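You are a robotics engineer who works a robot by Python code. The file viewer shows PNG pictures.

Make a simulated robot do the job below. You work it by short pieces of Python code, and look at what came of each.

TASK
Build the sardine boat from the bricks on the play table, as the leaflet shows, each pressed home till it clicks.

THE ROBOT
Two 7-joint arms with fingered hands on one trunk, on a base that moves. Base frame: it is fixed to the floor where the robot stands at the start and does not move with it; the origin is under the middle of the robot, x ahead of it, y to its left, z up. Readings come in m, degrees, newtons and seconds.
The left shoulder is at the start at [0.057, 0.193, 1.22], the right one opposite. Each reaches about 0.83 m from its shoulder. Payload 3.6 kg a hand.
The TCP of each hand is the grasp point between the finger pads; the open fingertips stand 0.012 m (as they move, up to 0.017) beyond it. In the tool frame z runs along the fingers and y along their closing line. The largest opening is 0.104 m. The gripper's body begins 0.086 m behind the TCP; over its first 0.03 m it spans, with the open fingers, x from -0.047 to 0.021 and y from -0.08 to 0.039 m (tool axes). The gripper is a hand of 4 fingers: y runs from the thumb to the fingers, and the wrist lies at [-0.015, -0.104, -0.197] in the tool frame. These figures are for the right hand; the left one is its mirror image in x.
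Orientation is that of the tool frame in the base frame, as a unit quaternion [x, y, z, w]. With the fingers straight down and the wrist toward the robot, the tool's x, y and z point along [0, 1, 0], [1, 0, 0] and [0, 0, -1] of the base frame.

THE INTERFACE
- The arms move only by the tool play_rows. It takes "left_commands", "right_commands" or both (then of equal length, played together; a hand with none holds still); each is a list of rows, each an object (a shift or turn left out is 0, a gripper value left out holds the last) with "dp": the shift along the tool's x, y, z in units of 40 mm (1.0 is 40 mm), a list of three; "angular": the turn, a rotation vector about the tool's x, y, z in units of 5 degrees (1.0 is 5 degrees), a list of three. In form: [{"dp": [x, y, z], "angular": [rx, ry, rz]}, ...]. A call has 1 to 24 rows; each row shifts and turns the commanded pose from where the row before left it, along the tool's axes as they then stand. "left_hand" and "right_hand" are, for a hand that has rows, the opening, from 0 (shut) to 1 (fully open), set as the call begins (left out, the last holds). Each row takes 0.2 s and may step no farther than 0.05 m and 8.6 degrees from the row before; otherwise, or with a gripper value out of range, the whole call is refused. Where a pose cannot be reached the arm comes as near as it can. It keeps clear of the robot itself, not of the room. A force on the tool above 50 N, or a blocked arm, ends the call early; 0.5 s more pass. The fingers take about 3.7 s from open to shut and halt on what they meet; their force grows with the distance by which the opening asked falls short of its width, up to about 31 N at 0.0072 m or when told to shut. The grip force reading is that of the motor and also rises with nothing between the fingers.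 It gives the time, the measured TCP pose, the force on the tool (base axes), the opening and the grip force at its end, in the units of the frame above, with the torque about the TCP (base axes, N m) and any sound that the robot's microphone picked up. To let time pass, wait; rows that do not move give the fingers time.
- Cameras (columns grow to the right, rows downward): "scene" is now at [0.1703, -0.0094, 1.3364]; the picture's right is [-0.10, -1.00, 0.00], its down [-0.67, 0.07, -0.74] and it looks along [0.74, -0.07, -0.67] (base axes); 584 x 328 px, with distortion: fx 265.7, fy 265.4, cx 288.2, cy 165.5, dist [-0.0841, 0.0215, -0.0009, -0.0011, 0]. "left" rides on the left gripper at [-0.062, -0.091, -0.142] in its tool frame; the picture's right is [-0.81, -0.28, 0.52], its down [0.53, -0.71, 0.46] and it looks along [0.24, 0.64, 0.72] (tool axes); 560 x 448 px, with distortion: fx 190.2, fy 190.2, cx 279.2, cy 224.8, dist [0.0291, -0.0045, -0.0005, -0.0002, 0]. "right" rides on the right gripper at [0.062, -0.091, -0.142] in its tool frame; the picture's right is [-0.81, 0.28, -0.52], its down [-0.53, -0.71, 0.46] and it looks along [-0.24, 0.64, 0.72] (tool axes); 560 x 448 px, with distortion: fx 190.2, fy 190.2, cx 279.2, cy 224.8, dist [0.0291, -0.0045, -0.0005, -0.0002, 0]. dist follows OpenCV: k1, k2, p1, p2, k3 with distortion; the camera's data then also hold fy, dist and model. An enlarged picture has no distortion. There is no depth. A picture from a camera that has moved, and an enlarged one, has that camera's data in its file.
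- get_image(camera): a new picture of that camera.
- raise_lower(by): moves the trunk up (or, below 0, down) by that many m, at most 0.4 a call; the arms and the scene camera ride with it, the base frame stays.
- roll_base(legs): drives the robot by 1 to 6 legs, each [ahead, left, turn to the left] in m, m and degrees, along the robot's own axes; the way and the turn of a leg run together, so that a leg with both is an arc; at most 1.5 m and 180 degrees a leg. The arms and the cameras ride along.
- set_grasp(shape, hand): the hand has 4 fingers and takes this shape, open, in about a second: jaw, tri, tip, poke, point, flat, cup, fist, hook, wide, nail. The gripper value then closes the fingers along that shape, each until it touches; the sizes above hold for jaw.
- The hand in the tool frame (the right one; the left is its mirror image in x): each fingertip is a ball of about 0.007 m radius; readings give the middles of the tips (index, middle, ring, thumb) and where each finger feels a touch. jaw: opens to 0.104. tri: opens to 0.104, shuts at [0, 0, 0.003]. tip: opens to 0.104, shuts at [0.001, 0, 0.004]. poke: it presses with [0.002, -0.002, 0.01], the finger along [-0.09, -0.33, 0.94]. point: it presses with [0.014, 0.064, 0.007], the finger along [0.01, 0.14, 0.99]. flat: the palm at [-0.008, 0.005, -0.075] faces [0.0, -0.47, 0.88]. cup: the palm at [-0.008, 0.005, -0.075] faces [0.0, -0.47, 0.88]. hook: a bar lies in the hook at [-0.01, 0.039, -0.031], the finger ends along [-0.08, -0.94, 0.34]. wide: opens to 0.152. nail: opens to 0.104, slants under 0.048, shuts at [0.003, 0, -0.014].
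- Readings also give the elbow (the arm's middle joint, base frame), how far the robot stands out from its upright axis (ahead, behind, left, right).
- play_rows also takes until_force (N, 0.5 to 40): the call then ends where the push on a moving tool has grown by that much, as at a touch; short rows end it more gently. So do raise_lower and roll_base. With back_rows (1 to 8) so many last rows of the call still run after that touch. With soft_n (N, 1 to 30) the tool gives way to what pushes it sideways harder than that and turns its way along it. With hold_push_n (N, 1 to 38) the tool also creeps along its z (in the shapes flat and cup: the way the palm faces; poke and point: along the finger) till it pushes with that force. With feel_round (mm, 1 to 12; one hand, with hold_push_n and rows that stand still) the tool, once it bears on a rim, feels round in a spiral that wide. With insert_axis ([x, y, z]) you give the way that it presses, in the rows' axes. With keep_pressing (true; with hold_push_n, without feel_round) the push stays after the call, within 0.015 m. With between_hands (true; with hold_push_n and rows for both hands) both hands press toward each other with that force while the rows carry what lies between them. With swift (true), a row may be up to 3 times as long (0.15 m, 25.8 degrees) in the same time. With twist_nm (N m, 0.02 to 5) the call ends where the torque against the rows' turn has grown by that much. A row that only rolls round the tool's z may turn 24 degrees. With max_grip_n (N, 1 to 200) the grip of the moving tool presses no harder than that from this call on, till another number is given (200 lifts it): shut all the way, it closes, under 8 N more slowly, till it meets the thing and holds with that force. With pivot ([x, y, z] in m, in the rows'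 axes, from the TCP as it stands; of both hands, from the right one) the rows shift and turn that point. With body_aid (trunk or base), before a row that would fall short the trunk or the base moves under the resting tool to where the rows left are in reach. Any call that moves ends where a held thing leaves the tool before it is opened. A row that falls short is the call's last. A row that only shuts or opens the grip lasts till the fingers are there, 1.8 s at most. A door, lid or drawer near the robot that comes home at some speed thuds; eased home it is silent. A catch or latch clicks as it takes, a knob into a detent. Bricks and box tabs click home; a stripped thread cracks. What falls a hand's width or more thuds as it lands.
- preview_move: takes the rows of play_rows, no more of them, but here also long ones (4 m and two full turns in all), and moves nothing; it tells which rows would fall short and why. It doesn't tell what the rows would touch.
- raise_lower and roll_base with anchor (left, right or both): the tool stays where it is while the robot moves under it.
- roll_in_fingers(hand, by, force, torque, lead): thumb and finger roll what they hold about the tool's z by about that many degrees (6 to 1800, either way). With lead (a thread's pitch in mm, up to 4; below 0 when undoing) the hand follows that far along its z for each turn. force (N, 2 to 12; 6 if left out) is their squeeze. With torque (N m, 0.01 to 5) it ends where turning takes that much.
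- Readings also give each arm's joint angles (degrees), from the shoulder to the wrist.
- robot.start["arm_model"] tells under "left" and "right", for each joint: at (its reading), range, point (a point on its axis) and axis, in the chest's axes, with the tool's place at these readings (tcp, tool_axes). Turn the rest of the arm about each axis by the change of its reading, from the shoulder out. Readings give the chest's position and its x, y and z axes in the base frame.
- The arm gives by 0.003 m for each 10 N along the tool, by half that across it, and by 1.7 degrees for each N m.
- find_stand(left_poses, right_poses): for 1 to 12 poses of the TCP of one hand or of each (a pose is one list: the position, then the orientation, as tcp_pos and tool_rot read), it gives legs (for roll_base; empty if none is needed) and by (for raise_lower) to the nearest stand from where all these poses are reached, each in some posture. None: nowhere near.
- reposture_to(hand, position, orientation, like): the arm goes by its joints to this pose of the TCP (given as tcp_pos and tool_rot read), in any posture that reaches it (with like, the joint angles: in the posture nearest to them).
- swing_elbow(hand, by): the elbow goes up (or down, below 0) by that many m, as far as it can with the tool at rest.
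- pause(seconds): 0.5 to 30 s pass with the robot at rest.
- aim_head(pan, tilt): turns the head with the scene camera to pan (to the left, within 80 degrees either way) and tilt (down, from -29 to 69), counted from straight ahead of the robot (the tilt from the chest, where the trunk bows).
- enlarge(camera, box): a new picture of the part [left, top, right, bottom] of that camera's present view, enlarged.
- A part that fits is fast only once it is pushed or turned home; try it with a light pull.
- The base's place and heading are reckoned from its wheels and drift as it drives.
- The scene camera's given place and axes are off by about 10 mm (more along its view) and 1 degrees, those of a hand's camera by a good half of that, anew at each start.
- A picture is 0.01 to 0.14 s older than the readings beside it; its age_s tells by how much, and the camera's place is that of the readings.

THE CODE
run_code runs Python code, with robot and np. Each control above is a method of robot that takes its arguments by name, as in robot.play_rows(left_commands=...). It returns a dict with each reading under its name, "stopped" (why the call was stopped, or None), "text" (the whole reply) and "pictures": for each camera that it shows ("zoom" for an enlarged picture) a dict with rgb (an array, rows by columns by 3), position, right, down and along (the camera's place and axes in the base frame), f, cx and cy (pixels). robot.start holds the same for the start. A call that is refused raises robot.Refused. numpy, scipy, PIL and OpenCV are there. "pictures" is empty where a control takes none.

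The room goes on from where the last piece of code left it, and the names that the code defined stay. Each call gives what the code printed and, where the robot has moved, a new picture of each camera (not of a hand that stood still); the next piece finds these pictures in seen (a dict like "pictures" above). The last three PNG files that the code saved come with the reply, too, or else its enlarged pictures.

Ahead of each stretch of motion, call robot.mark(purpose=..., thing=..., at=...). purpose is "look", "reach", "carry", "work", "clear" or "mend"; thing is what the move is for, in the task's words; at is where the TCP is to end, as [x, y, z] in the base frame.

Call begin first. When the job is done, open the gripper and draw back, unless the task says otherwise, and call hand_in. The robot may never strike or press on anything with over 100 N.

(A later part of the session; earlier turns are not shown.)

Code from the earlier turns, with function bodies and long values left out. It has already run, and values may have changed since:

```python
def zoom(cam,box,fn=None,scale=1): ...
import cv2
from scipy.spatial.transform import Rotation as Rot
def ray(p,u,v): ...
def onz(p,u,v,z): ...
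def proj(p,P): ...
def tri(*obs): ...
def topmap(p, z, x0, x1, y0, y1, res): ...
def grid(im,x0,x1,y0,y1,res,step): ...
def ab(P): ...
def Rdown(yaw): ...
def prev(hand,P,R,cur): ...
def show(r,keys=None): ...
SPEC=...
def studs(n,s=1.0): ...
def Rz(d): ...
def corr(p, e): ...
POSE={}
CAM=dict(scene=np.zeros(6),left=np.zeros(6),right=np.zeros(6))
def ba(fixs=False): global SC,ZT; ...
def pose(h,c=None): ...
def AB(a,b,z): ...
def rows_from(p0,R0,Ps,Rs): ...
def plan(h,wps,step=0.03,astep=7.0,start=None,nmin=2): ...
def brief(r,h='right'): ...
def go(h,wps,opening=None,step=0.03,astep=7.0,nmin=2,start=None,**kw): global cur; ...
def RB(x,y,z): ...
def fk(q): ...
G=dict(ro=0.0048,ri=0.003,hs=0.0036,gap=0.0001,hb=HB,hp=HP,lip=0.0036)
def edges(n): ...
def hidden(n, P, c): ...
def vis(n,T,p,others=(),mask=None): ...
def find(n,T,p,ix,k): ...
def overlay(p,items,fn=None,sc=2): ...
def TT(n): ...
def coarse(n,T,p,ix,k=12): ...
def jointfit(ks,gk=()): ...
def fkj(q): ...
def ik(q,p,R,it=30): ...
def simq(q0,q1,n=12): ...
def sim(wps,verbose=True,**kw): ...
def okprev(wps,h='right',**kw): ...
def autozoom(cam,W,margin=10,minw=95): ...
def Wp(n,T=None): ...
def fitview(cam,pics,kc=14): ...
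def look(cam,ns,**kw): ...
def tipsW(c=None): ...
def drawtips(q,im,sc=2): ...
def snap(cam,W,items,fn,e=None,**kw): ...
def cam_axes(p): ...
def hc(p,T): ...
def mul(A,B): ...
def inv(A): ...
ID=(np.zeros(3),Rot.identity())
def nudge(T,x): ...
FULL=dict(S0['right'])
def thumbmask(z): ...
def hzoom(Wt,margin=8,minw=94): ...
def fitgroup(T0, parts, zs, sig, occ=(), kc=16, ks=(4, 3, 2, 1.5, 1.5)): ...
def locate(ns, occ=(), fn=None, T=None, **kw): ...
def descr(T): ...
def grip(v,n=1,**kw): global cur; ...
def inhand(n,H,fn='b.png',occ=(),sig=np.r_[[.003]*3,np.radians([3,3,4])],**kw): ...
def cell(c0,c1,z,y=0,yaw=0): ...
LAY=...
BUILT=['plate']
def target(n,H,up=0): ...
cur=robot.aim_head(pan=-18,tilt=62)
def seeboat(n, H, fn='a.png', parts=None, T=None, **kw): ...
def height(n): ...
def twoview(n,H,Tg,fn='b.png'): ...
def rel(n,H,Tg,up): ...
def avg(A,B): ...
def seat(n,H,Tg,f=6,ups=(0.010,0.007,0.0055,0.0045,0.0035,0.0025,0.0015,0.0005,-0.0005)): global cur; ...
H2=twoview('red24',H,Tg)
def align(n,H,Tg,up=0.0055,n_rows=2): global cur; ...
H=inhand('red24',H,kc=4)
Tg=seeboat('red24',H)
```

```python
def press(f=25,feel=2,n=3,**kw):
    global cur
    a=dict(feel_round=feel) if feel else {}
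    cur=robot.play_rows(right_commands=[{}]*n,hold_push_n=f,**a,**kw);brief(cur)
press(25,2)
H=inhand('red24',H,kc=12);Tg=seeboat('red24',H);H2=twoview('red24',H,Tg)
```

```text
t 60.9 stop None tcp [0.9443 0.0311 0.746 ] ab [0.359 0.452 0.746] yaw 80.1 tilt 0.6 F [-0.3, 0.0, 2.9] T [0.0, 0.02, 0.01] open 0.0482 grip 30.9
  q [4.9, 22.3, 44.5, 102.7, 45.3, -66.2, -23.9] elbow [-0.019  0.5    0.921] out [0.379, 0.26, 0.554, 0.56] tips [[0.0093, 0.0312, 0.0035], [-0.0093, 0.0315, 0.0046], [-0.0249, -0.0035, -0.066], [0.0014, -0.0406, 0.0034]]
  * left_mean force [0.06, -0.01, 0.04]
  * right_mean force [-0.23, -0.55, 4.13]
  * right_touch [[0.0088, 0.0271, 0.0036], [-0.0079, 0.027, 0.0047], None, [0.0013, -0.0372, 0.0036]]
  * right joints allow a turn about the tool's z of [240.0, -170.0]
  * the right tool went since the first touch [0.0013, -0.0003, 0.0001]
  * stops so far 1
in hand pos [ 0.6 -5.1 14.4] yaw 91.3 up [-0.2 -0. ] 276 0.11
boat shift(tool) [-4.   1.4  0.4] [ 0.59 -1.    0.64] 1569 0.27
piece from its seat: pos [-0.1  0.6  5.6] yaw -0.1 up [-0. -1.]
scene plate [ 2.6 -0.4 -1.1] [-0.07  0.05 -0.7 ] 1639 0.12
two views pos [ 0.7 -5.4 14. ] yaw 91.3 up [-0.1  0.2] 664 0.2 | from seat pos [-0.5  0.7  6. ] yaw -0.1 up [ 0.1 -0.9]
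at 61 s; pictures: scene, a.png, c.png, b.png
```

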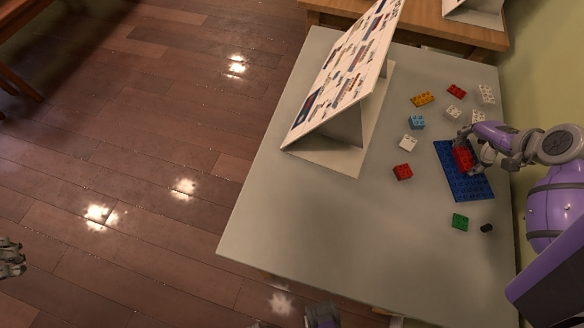

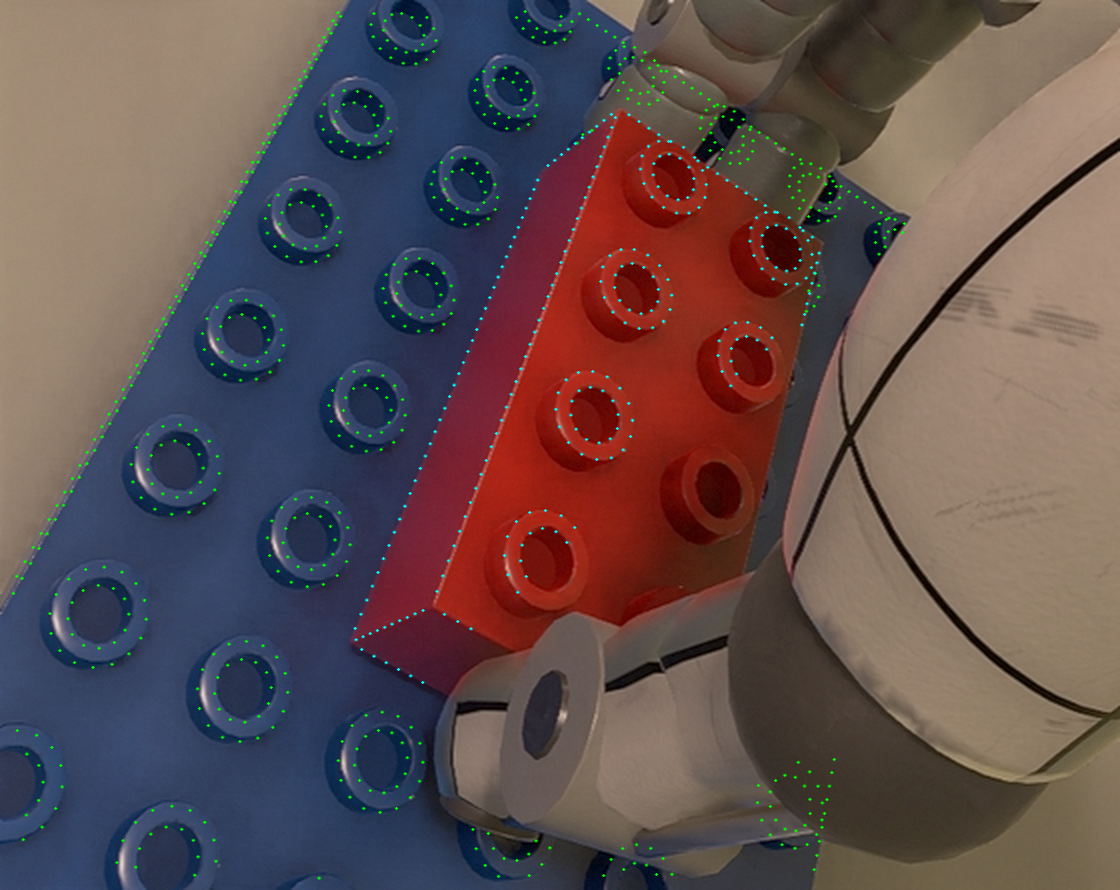

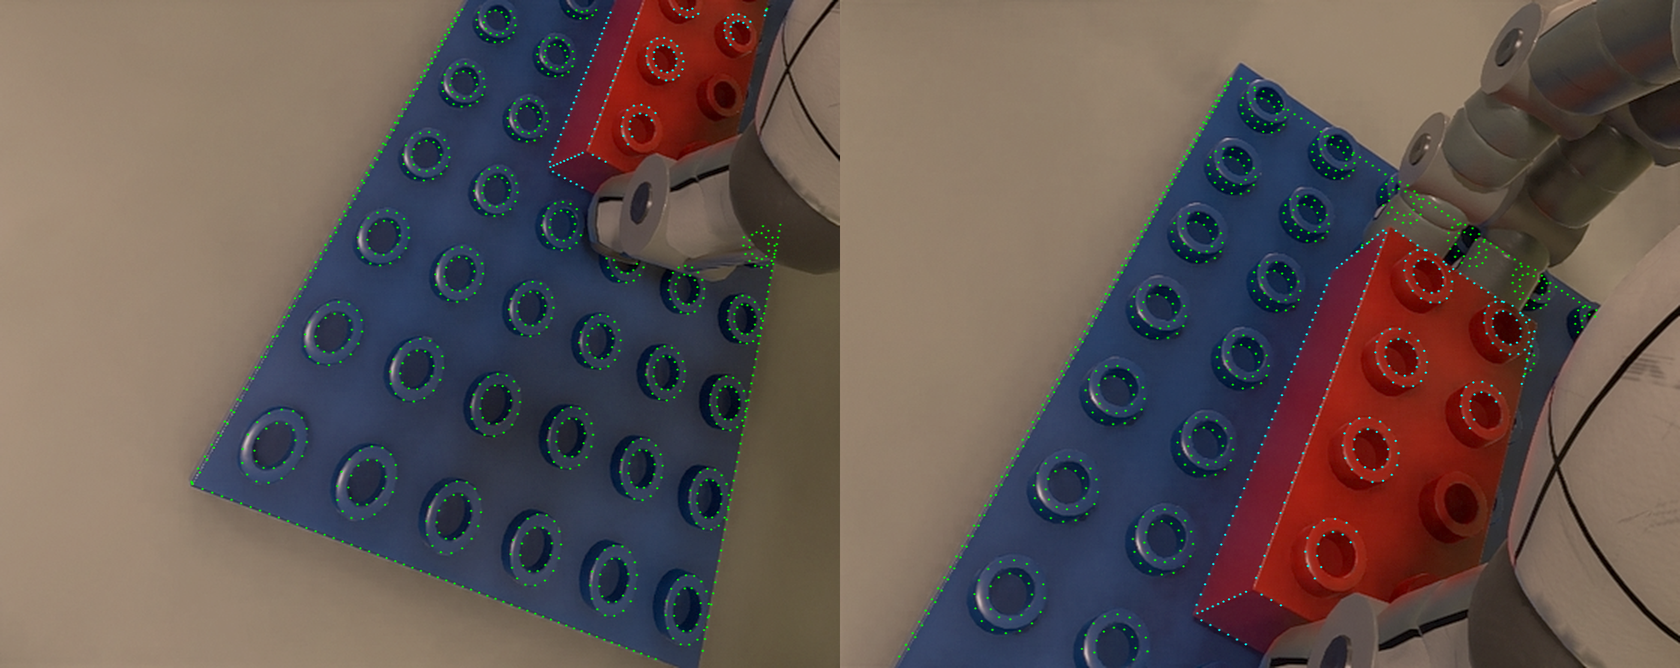

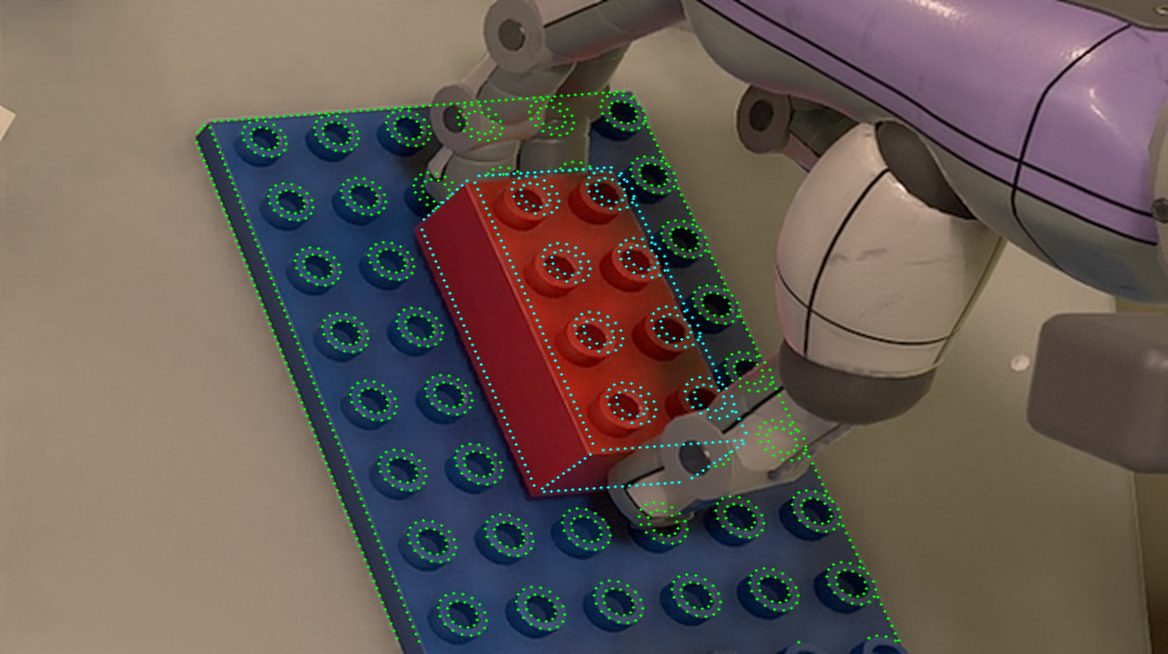

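```python
_edges0=edges;_EC={}
def edges(n):
    key=(n,tuple(G.values()))
    if key not in _EC:
        P,T,K=_edges0(n);h=height(n);t=np.arange(16)*2*np.pi/16;r=G['ro']+0.0001
        for x,y,_ in studs(n):
            P=np.r_[P,np.c_[x+r*np.cos(t),y+r*np.sin(t),np.full(16,h+0.00005)]];T=np.r_[T,np.c_[-np.sin(t),np.cos(t),0*t]];K=np.r_[K,[3]*16]
        _EC[key]=(P,T,K)
    return _EC[key]
_fg=fitgroup
def score(T,parts,zs,occ):
    I=[(n,mul(T,L)) for n,L in parts];s=0;m=0
    for z in zs:
        for n,Tn in I:
            v=vis(n,Tn,z,I+list(occ));ix,uv,nr,w=find(n,Tn,z,v,1.5);m+=len(v)
            if len(ix):s+=(np.abs(((proj(z,Wp(n,Tn)[ix])-uv)*nr).sum(1))<0.7).sum()
    return s/max(m,1)
def fitgroup(T0,parts,zs,sig,occ=(),kc=16,ks=(4,3,2,1.5,1.5),good=0.66):
    best=None;rs=np.random.RandomState(0)
    for i in range(7):
        T1=T0 if i==0 else ((best[1][0][0] if i%2 else T0[0])+rs.randn(3)*0.0015,T0[1])
        r=_fg(T1,parts,zs,sig,occ,kc if i==0 else max(kc,10),ks);sc_=score(r[0],parts,zs,occ)
        if best is None or sc_>best[0]:best=(sc_,r)
        if best[0]>good:break
    T=best[1][0];return T,np.r_[T[0]-T0[0],(T[1]*T0[1].inv()).as_rotvec()],'score %.2f'%best[0],best[1][3]
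def update_plate(Tg):
    T=mul(pose('right'),Tg);x=T[1].apply([1,0,0]);POSE['plate']=np.r_[T[0][:2],np.degrees(np.arctan2(x[1],x[0]))];print('plate',POSE['plate'].round(4),'z',T[0][2].round(4))
ZT=0.722;CAM['scene']=CAM['scene']+np.r_[0,-0.001,-0.002,0,0,0]
POSE['plate']=POSE['plate']+[0.003,0.0008,-0.7]
Tg=seeboat('red24',H);H2=twoview('red24',H,Tg);update_plate(Tg)
```

```text
boat shift(tool) [-0.5  0.2 -0.2] [-0.04 -0.   -0.05] score 0.76 0.16
piece from its seat: pos [-0.1  0.1  3.5] yaw -0.0 up [0.6 0. ]
scene plate [-0.3 -1.2 -0.3] [-0.07  0.06  0.01] score 0.90 0.13
two views pos [ 0.6 -5.2 14.2] yaw 91.3 up [ 0.  -0.1] score 0.83 0.2 | from seat pos [-0.2  0.1  3.7] yaw -0.0 up [0.5 0.2]
plate [9.39900e-01 1.04000e-02 7.88645e+01] z 0.7222
at 61 s; pictures: a.png, c.png, b.png
```

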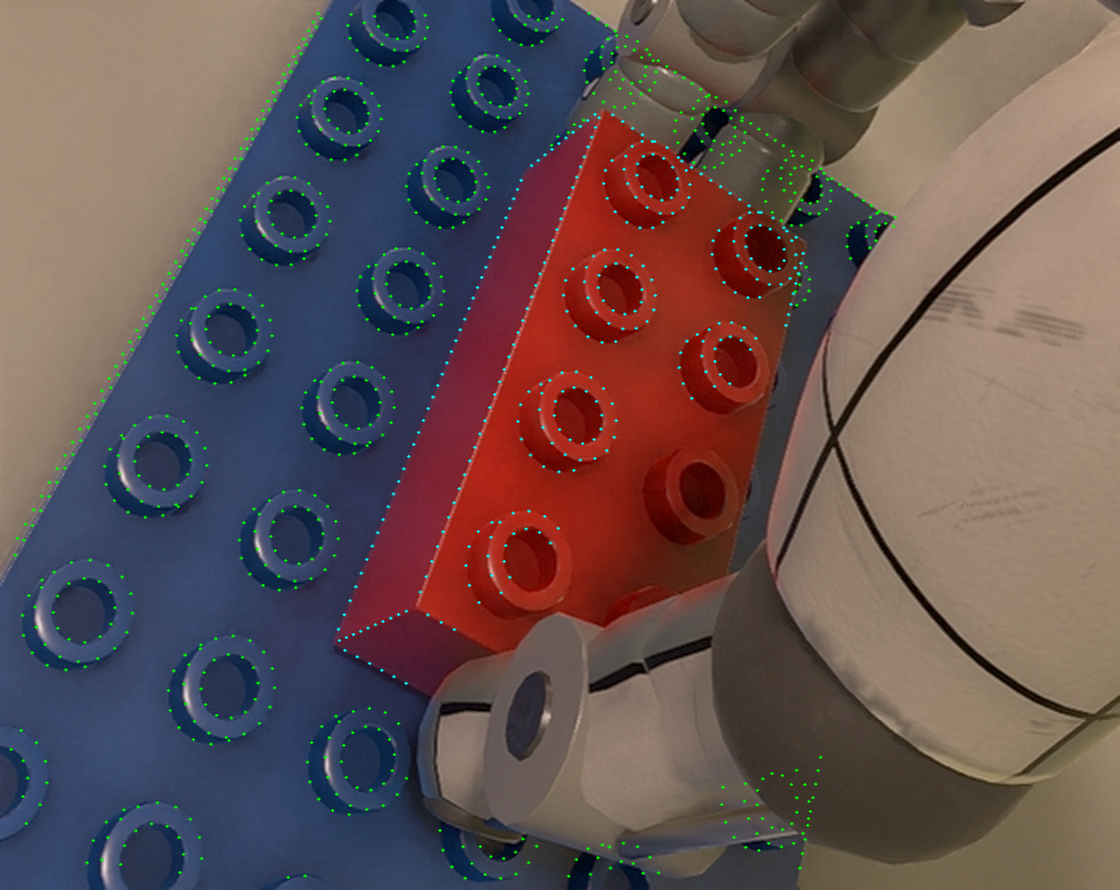

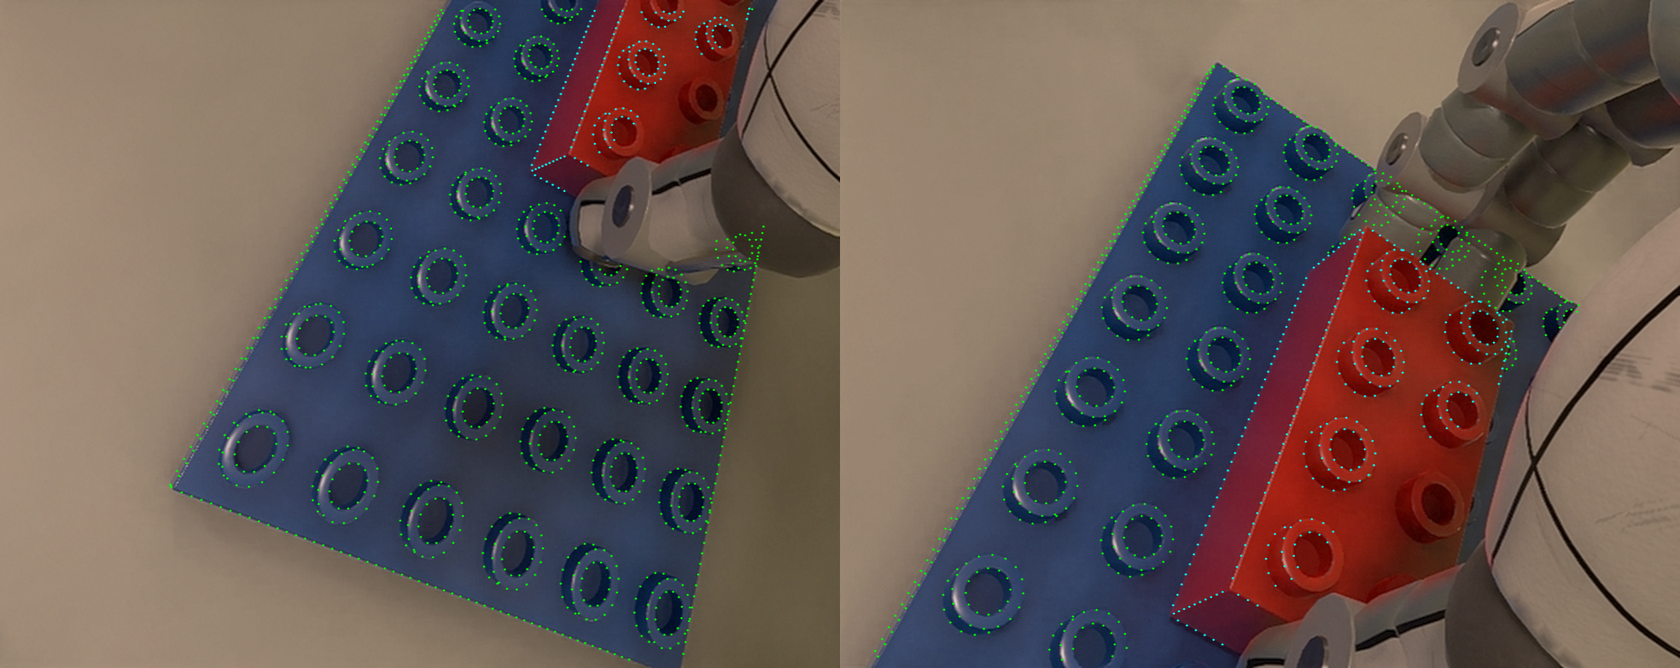

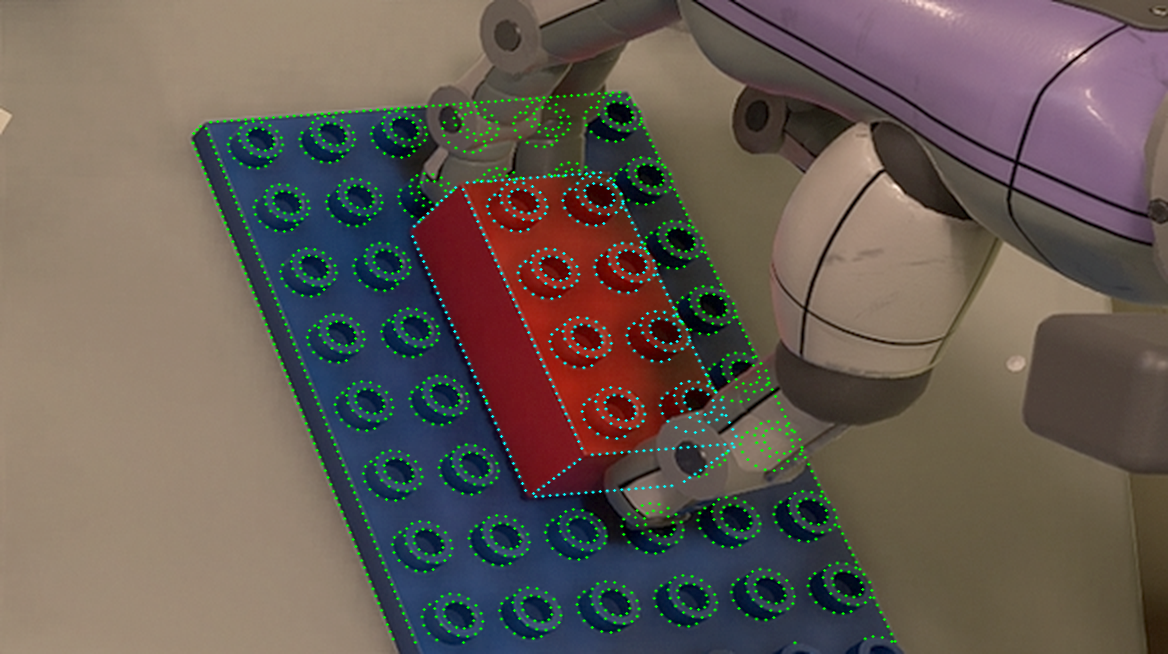

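```python
press(25,0,8)
H=inhand('red24',H,kc=14);Tg=seeboat('red24',H);H2=twoview('red24',H,Tg)
```

```text
t 62.8 stop None tcp [0.943  0.0322 0.7403] ab [0.36 0.45 0.74] yaw 80.1 tilt 0.1 F [-4.0, -3.5, 26.8] T [0.03, 0.1, 0.04] open 0.049 grip 30.9
  q [5.0, 22.2, 44.2, 101.5, 45.6, -64.8, -24.8] elbow [-0.019  0.497  0.918] out [0.38, 0.26, 0.556, 0.56] tips [[0.0091, 0.0302, 0.0022], [-0.0098, 0.0299, 0.0039], [-0.0249, -0.0035, -0.066], [0.0008, -0.0422, 0.0028]]
  * left_mean force [0.0, 0.1, 0.04]
  * right_mean force [-2.87, -1.84, 19.63]
  * right_touch [[0.0096, 0.028, 0.0059], [-0.0096, 0.026, 0.0029], None, [0.0007, -0.0376, 0.0026]]
  * right joints allow a turn about the tool's z of [240.0, -170.0]
  * heard click
  * stops so far 1
in hand pos [-0.1 -6.  13.2] yaw 91.5 up [-0.4 -0. ] score 0.91 0.15
boat shift(tool) [1.  0.1 1.5] [-0.08  0.07  0.13] score 0.76 0.17
piece from its seat: pos [-0.1  0.   0.5] yaw -0.1 up [ 0.  -0.2]
scene plate [-0.5 -1.6 -0.3] [-0.06  0.06 -0.12] score 0.88 0.13
two views pos [-0.  -6.3 12.8] yaw 91.5 up [ 0.1 -0.1] score 0.86 0.17 | from seat pos [-0.4  0.   1. ] yaw -0.1 up [-0.   0.3]
at 63 s; pictures: scene, right, a.png, c.png, b.png
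```

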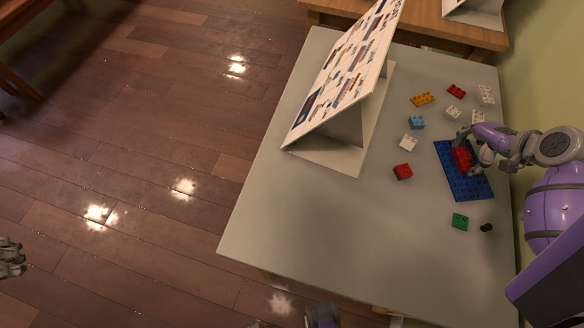

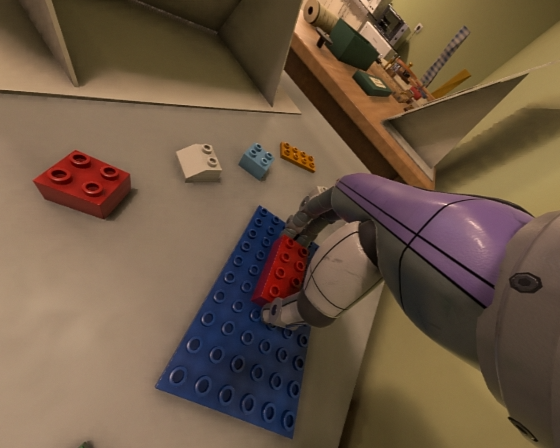

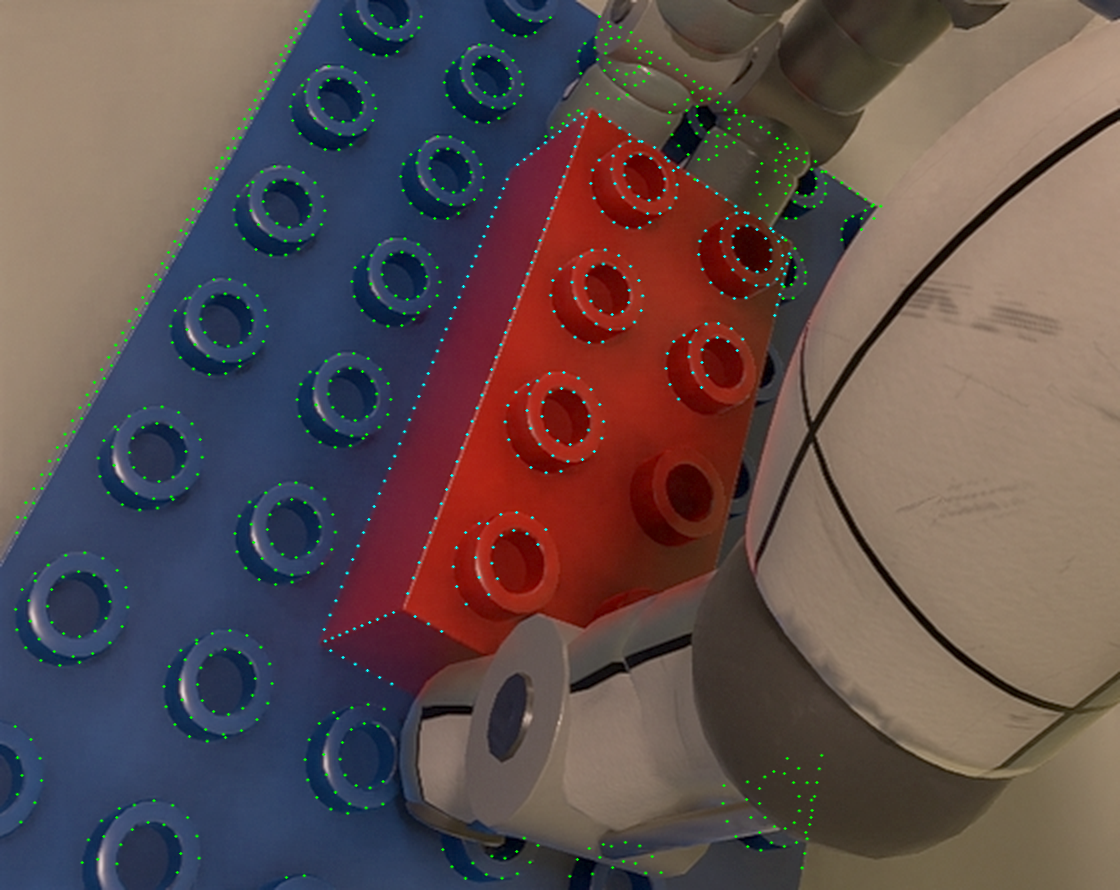

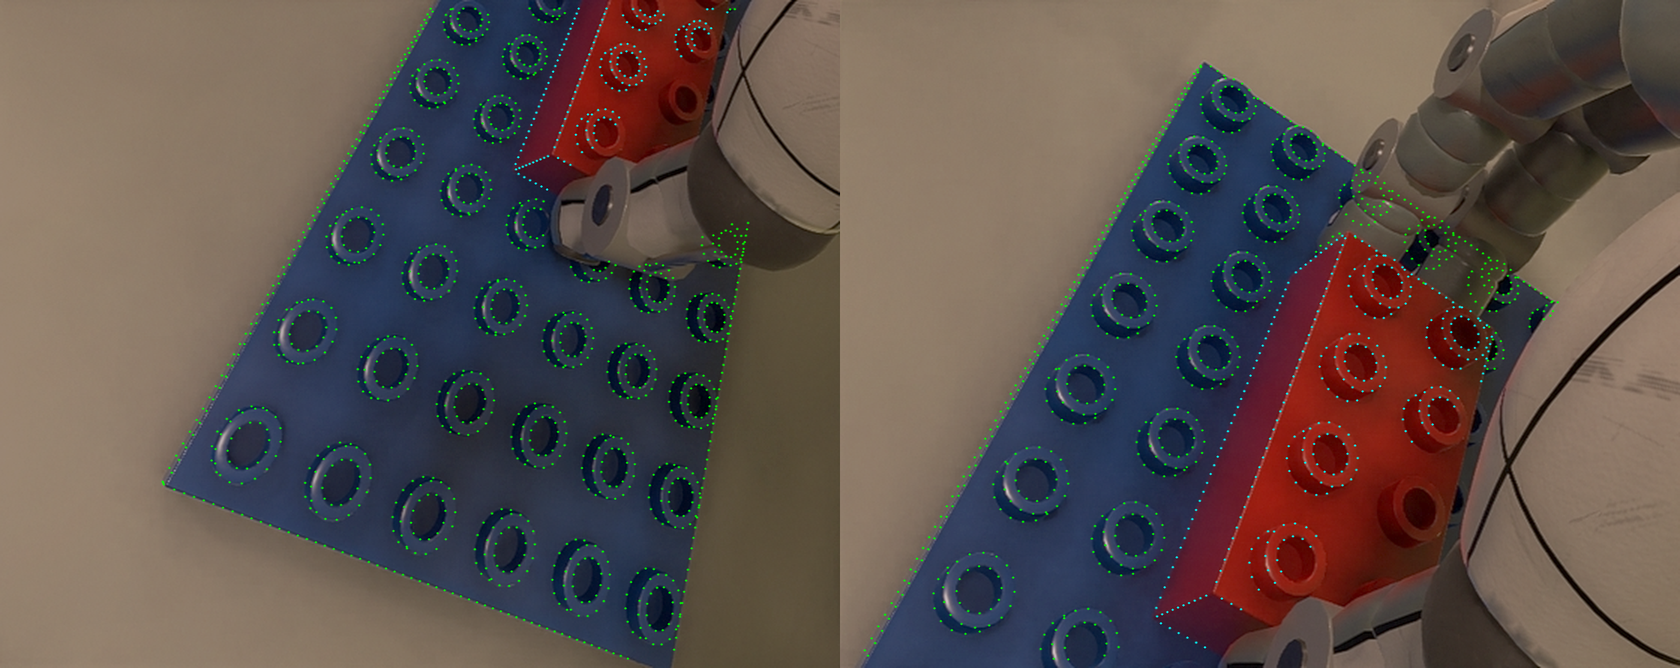

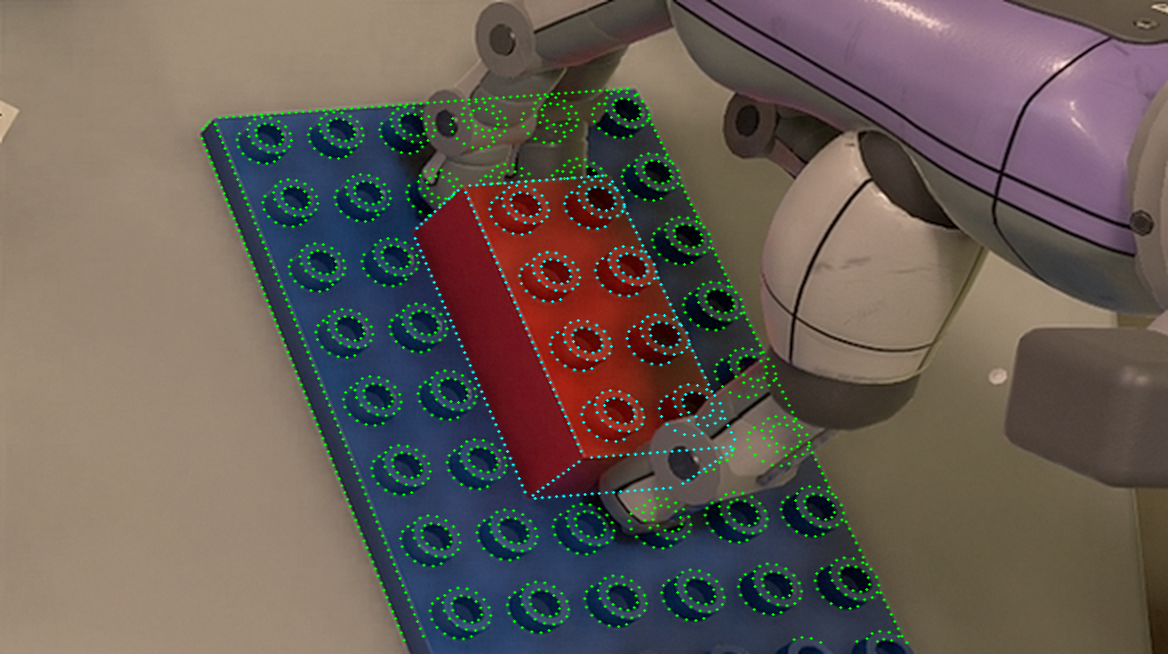

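```python
for n in LAY:
    if n!='plate':LAY[n]=(LAY[n][0]+[0,0,0.0004],LAY[n][1])
NAME=dict(red24='red 2x4 brick',red22='red 2x2 brick',w24b='first white 2x4 brick',w24a='second white 2x4 brick',or22='orange 2x2 plate',or24='orange 2x4 plate',green='green 2x2 plate',slope='white slope brick',w22='white 2x2 brick',blue='light blue 2x2 brick',red23='red 2x3 plate',black='black round brick')
def release(n,v,Tg):
    global cur
    update_plate(Tg)
    if n not in BUILT:BUILT.append(n)
    p,R=pose('right');robot.mark(purpose='clear',thing=NAME[n],at=(p+[0,0,0.04]).tolist())
    d=max(0,cur['right_wrist_force'][2]-2)*0.0003
    if d>0.0005:cur=robot.play_rows(right_commands=[dict(dp=[float(c) for c in R.inv().apply([0,0,d])/0.04])]);print('eased',cur['right_wrist_force'],cur['right_tcp_pos'],cur.get('heard'))
    grip(v)
def gpose(n,yaw,h,off=(0,0)):
    R=Rdown(yaw);return (np.r_[POSE[n][:2],ZT+h]-R.apply([off[0],off[1],0]),R)
def up(T,d):return (T[0]+[0,0,d],T[1])
release('red24',0.76,Tg)
Tp=gpose('red22',POSE['red22'][2]+90,0.0175,(0,-0.002))
robot.mark(purpose='reach',thing=NAME['red22'],at=Tp[0].tolist())
wps=[up(pose('right'),0.04),up(Tp,0.05),up(Tp,0.028)];sim(wps,step=0.025)
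if okprev(wps,step=0.025):
    go('right',[wps[0]],step=0.025)
    go('right',wps[1:],step=0.025,opening=0.48)
    EST=locate(['red22'],fn='a.png');print(descr(mul(inv(EST),TT('red22'))))
```

```text
plate [9.3890e-01 1.0700e-02 7.8739e+01] z 0.7205
eased [-0.3, 0.9, 11.0] [0.9428, 0.0321, 0.7407] None
t 65.8 stop None tcp [0.9426 0.0314 0.7427] ab [0.359 0.451 0.743] yaw 80.1 tilt 0.1 F [1.0, -0.8, 0.2] T [0.01, -0.02, 0.01] open 0.0799 grip 0.1
  q [4.7, 22.1, 44.2, 102.3, 45.4, -65.2, -24.3] elbow [-0.021  0.499  0.92 ] out [0.388, 0.26, 0.554, 0.56] tips [[0.0092, 0.0476, 0.0038], [-0.0087, 0.0468, 0.0043], [-0.0249, -0.007, -0.0564], [-0.0001, -0.0477, 0.0032]]
  * left_mean force [0.07, -0.14, -0.22]
  * right_mean force [0.17, 0.03, 0.37]
  * right joints allow a turn about the tool's z of [240.0, -170.0]
  * stops so far 1
sim: elbow end [-0.067  0.465  0.904] max b 0.508 min z 0.904 wrist end [0.204 0.384 0.965] b range 0.384 0.506 err 0.0 q [  1.  12.  30. 126.  32. -71. -14.]
t 66.8 stop None tcp [0.9437 0.0306 0.7776] ab [0.359 0.452 0.778] yaw 80.0 tilt 0.7 F [0.3, 0.6, -0.2] T [0.02, 0.03, 0.0] open 0.0793 grip 0.0
  q [3.7, 24.3, 46.1, 107.2, 46.3, -70.4, -20.4] elbow [-0.014  0.51   0.926] out [0.386, 0.26, 0.554, 0.56] tips [[0.0092, 0.0476, 0.0038], [-0.0087, 0.0468, 0.0043], [-0.0249, -0.007, -0.0564], [-0.0001, -0.0477, 0.0032]]
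  * right joints allow a turn about the tool's z of [250.0, -180.0]
  * stops so far 1
t 69.0 stop None tcp [0.7876 0.0422 0.7659] ab [0.282 0.315 0.766] yaw 90.0 tilt 0.2 F [-0.4, -0.3, 0.6] T [0.04, 0.01, 0.06] open 0.0479 grip 0.0
  q [0.7, 13.0, 29.8, 125.8, 32.9, -70.9, -14.1] elbow [-0.066  0.467  0.908] out [0.398, 0.26, 0.554, 0.417] tips [[0.0081, 0.0319, 0.0042], [-0.0095, 0.0317, 0.0041], [-0.0249, -0.007, -0.0564], [-0.0006, -0.0324, 0.003]]
  * right joints allow a turn about the tool's z of [20.0, -220.0]
  * stops so far 1
locate shift(tool) [-0.6 -0.7  0.5] [-0.    0.07  0.07] score 0.89 0.16
pos [-0.4 -1.6 44.4] yaw -179.7 up [-0.1 -0.2]
at 69 s; pictures: scene, right, a.png
```

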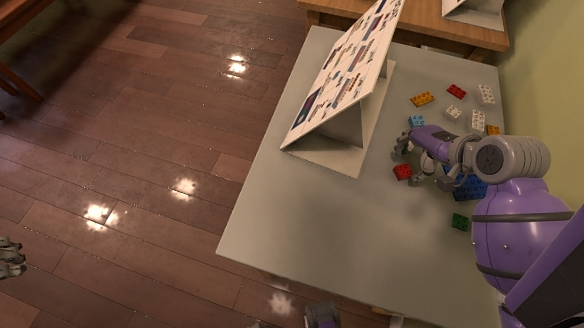

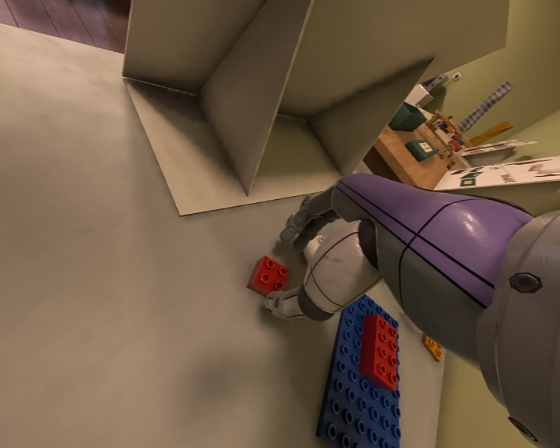

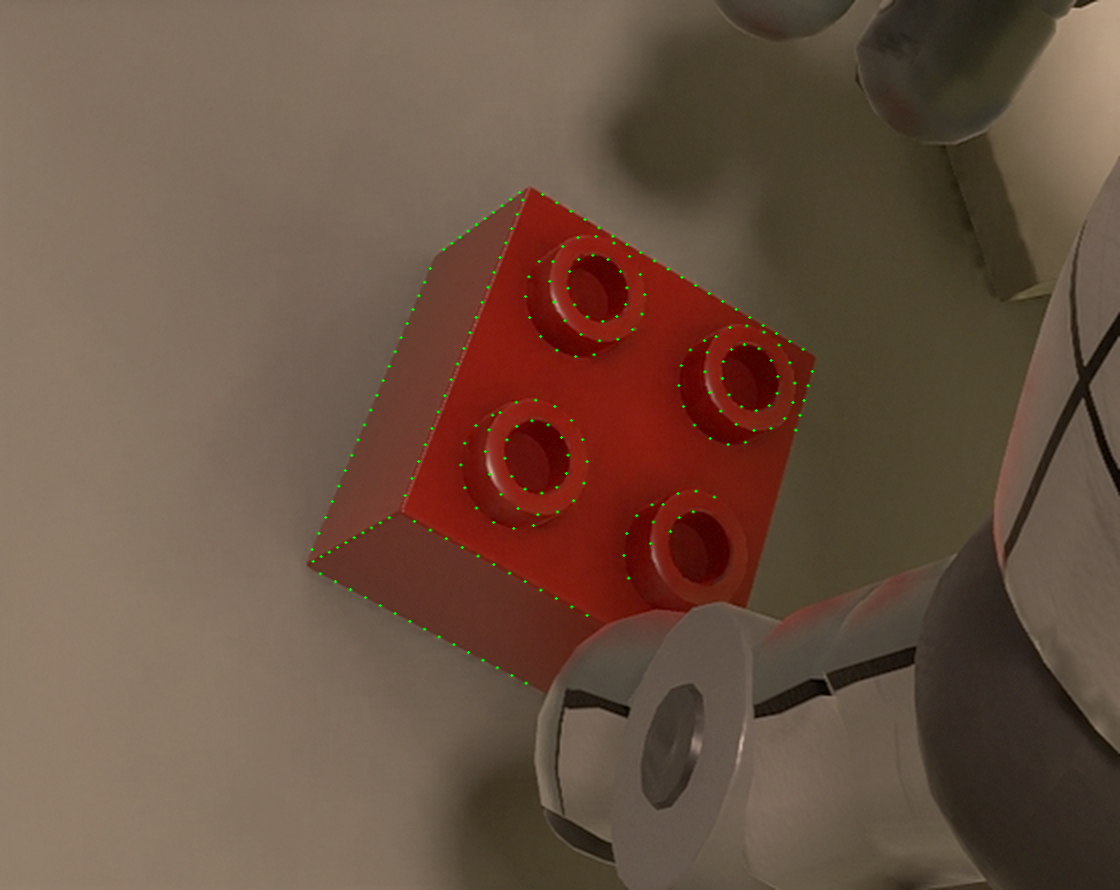

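```python
def heading(R):y=R.apply([0,1,0]);return np.degrees(np.arctan2(y[1],y[0]))
def sym(n,H,yaw):
    nx,ny,_=SPEC[n];A=[0] if n=='slope' else range(360) if n=='black' else [0,90,180,270] if nx==ny else [0,180]
    return min([(H[0],H[1]*Rz(a)) for a in A],key=lambda h:abs((heading(target(n,h)[1])-yaw+180)%360-180))
n='red22'
go('right',[Tp],start=EST,step=0.014)
H=mul(inv(Tp),TT(n));H=inhand(n,H,'a.png');grip(0);H=inhand(n,H)
H=sym(n,H,-11);T1=target(n,H,0.011)
p,R=pose('right');wps=[(p+[0,0,0.03],R),((p+T1[0])/2*[1,1,0]+[0,0,0.80],Rdown(40)),up(T1,0.03),T1];sim(wps,step=0.025,astep=8);okprev(wps,step=0.025,astep=8)
```

```text
t 70.1 stop None tcp [0.7893 0.0428 0.7396] ab [0.284 0.316 0.74 ] yaw 89.4 tilt 0.2 F [0.1, 0.4, -0.2] T [-0.02, 0.0, 0.0] open 0.0479 grip 0.0
  q [-1.0, 14.1, 27.2, 121.5, 32.5, -64.2, -13.6] elbow [-0.071  0.474  0.909] out [0.398, 0.26, 0.554, 0.42] tips [[0.0081, 0.0319, 0.0042], [-0.0095, 0.0317, 0.0041], [-0.0249, -0.007, -0.0564], [-0.0006, -0.0324, 0.003]]
  * right joints allow a turn about the tool's z of [20.0, -210.0]
  * stops so far 1
in hand pos [ 0.2 -1.7 18. ] yaw -179.9 up [0.  0.4] score 0.91 0.18
t 71.8 stop None tcp [0.7881 0.042  0.7395] ab [0.283 0.316 0.74 ] yaw 89.8 tilt 0.5 F [0.8, 0.6, 0.3] T [0.0, 0.02, -0.03] open 0.0241 grip 30.9
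  q [-1.0, 14.1, 27.1, 121.5, 32.7, -64.0, -13.7] elbow [-0.071  0.474  0.909] out [0.39, 0.26, 0.554, 0.42] tips [[0.008, 0.0213, 0.0041], [-0.0085, 0.0212, 0.004], [-0.0252, -0.0066, -0.0599], [0.0003, -0.0185, 0.003]]
  * left_mean force [0.07, 0.22, -0.16]
  * right_mean force [-0.06, -0.05, 0.24]
  * right_touch [[0.0088, 0.017, 0.0028], [-0.0089, 0.017, 0.0041], None, [0.0002, -0.015, 0.0028]]
  * right joints allow a turn about the tool's z of [20.0, -210.0]
  * stops so far 1
in hand pos [-0.4  0.5 17.2] yaw -179.3 up [-0.4  1.2] score 0.84 0.19
sim: elbow end [-0.02   0.329  0.874] max b 0.48 min z 0.874 wrist end [0.255 0.375 0.952] b range 0.375 0.387 err 0.0 q [ 25.  -4.  44. 115. -34. -89.  51.]
at 72 s; pictures: scene, right, a.png, b.png
```

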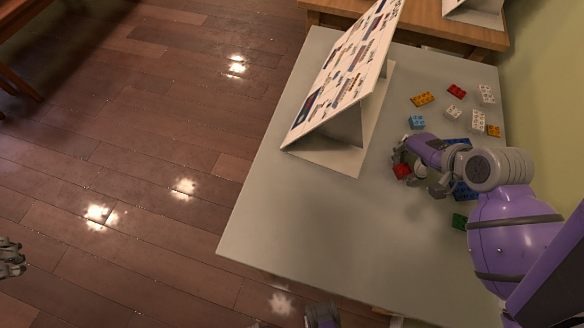

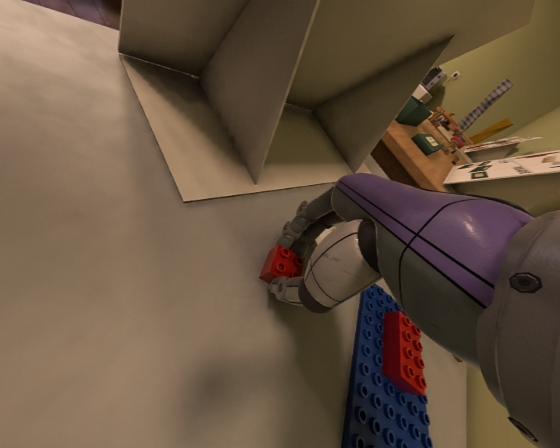

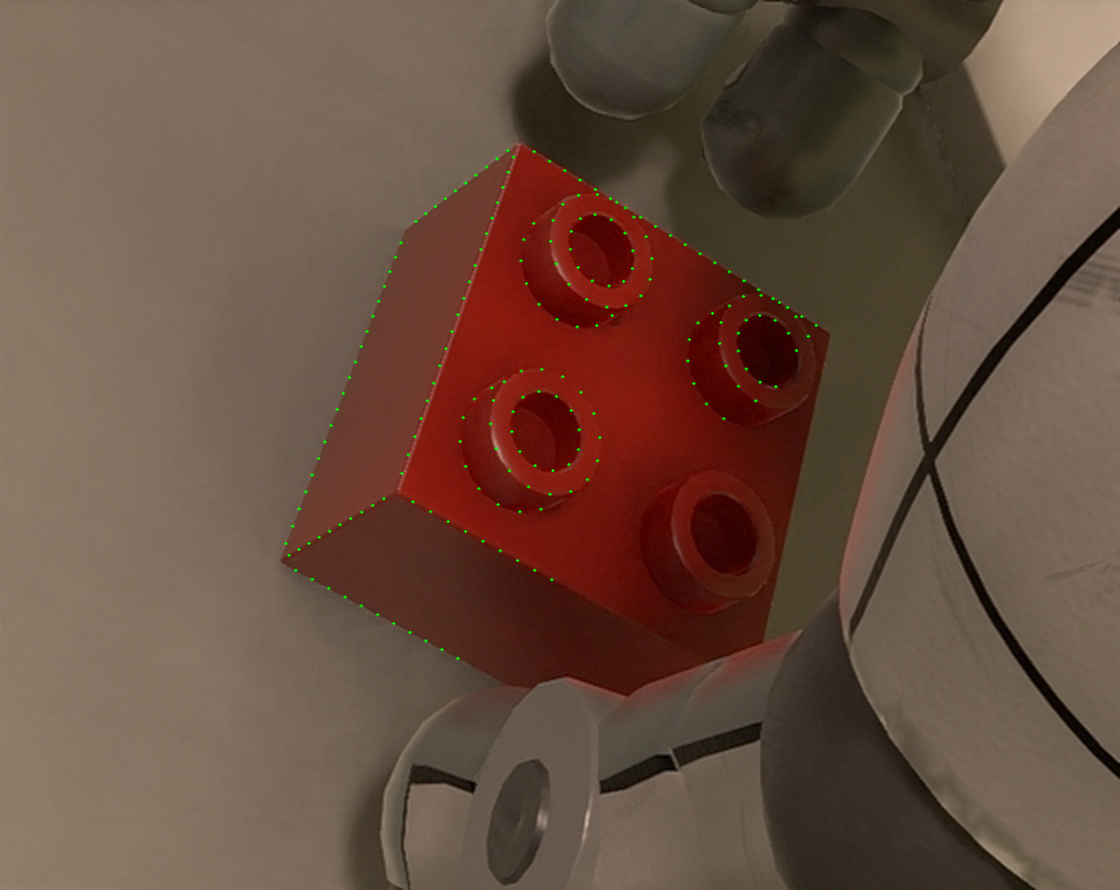

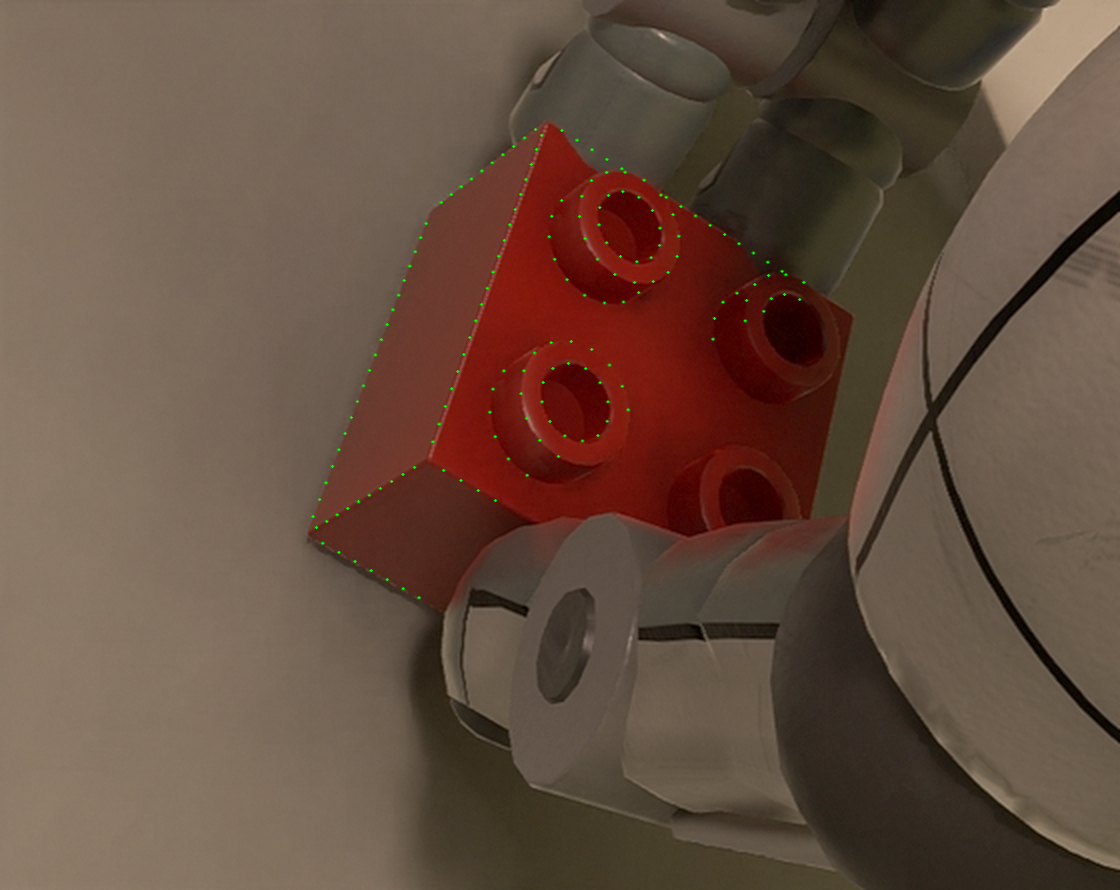

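```python
def thumbmask(z):
    q=hc(z,ID);m=np.ones(z['rgb'].shape[:2],np.uint8);tip=np.array(cur['right_fingertips'][3]);base=np.array([-0.004,-0.034,-0.075])
    for s in np.linspace(0,1.2,25):
        P=tip+s*(base-tip);r=np.interp(s,[0,.45,.65,1.2],[.0085,.008,.0125,.014]);d=P-q['position'];d/=np.linalg.norm(d);a=np.cross(d,[0,0,1.]);a/=np.linalg.norm(a);b=np.cross(d,a);t=np.linspace(0,6.283,24)
        cv2.fillPoly(m,[proj(q,P+r*(np.outer(np.cos(t),a)+np.outer(np.sin(t),b))).astype(np.int32)],0)
    F=hc(FULL,ID);pts=[]
    for u,v in[(299,292),(305,265),(320,238),(345,220),(420,220),(420,320),(310,325)]:
        o,d=ray(F,u,v);pts.append(o+0.1*d)
    cv2.fillPoly(m,[proj(q,pts).astype(np.int32)],0)
    return m>0
def side(T,dx):return (T[0]+Rz(POSE['plate'][2]).apply([dx,0,0]),T[1])
T1=side(target(n,H,0.011),-0.003)
robot.mark(purpose='carry',thing=NAME[n],at=target(n,H)[0].tolist())
wps=[(p+[0,0,0.03],R),((p+T1[0])/2*[1,1,0]+[0,0,0.795],Rdown(40)),up(T1,0.025),T1]
if okprev(wps,step=0.025,astep=8):
    go('right',wps,step=0.025,astep=8);H=inhand(n,H,kc=6);Tg=seeboat(n,H)
```

```text
t 75.5 stop None tcp [ 0.9317 -0.0215  0.7569] ab [0.309 0.471 0.757] yaw -10.7 tilt 1.6 F [0.3, 0.9, 0.7] T [0.02, -0.01, 0.01] open 0.024 grip 31.4
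  q [12.2, 11.9, 30.5, 115.6, -20.2, -98.6, 71.0] elbow [-0.024  0.431  0.889] out [0.368, 0.26, 0.554, 0.552] tips [[0.0081, 0.0209, 0.0041], [-0.0085, 0.0203, 0.0038], [-0.0248, -0.0056, -0.064], [0.0003, -0.0185, 0.003]]
  * right_touch [[0.0076, 0.0174, 0.0032], [-0.0088, 0.0165, 0.0039], None, [0.0006, -0.0149, 0.0029]]
  * right joints allow a turn about the tool's z of [180.0, -100.0]
  * stops so far 1
in hand pos [-0.4  0.1 16.7] yaw 1.4 up [-0.3  1. ] score 0.82 0.2
boat shift(tool) [ 3.2  0.9 -0.8] [ 0.01  0.05 -0.27] score 0.84 0.18
piece from its seat: pos [-4.7  1.4 11.1] yaw -1.2 up [0.4 0.5]
at 75 s; pictures: scene, right, b.png, a.png, c.png
```

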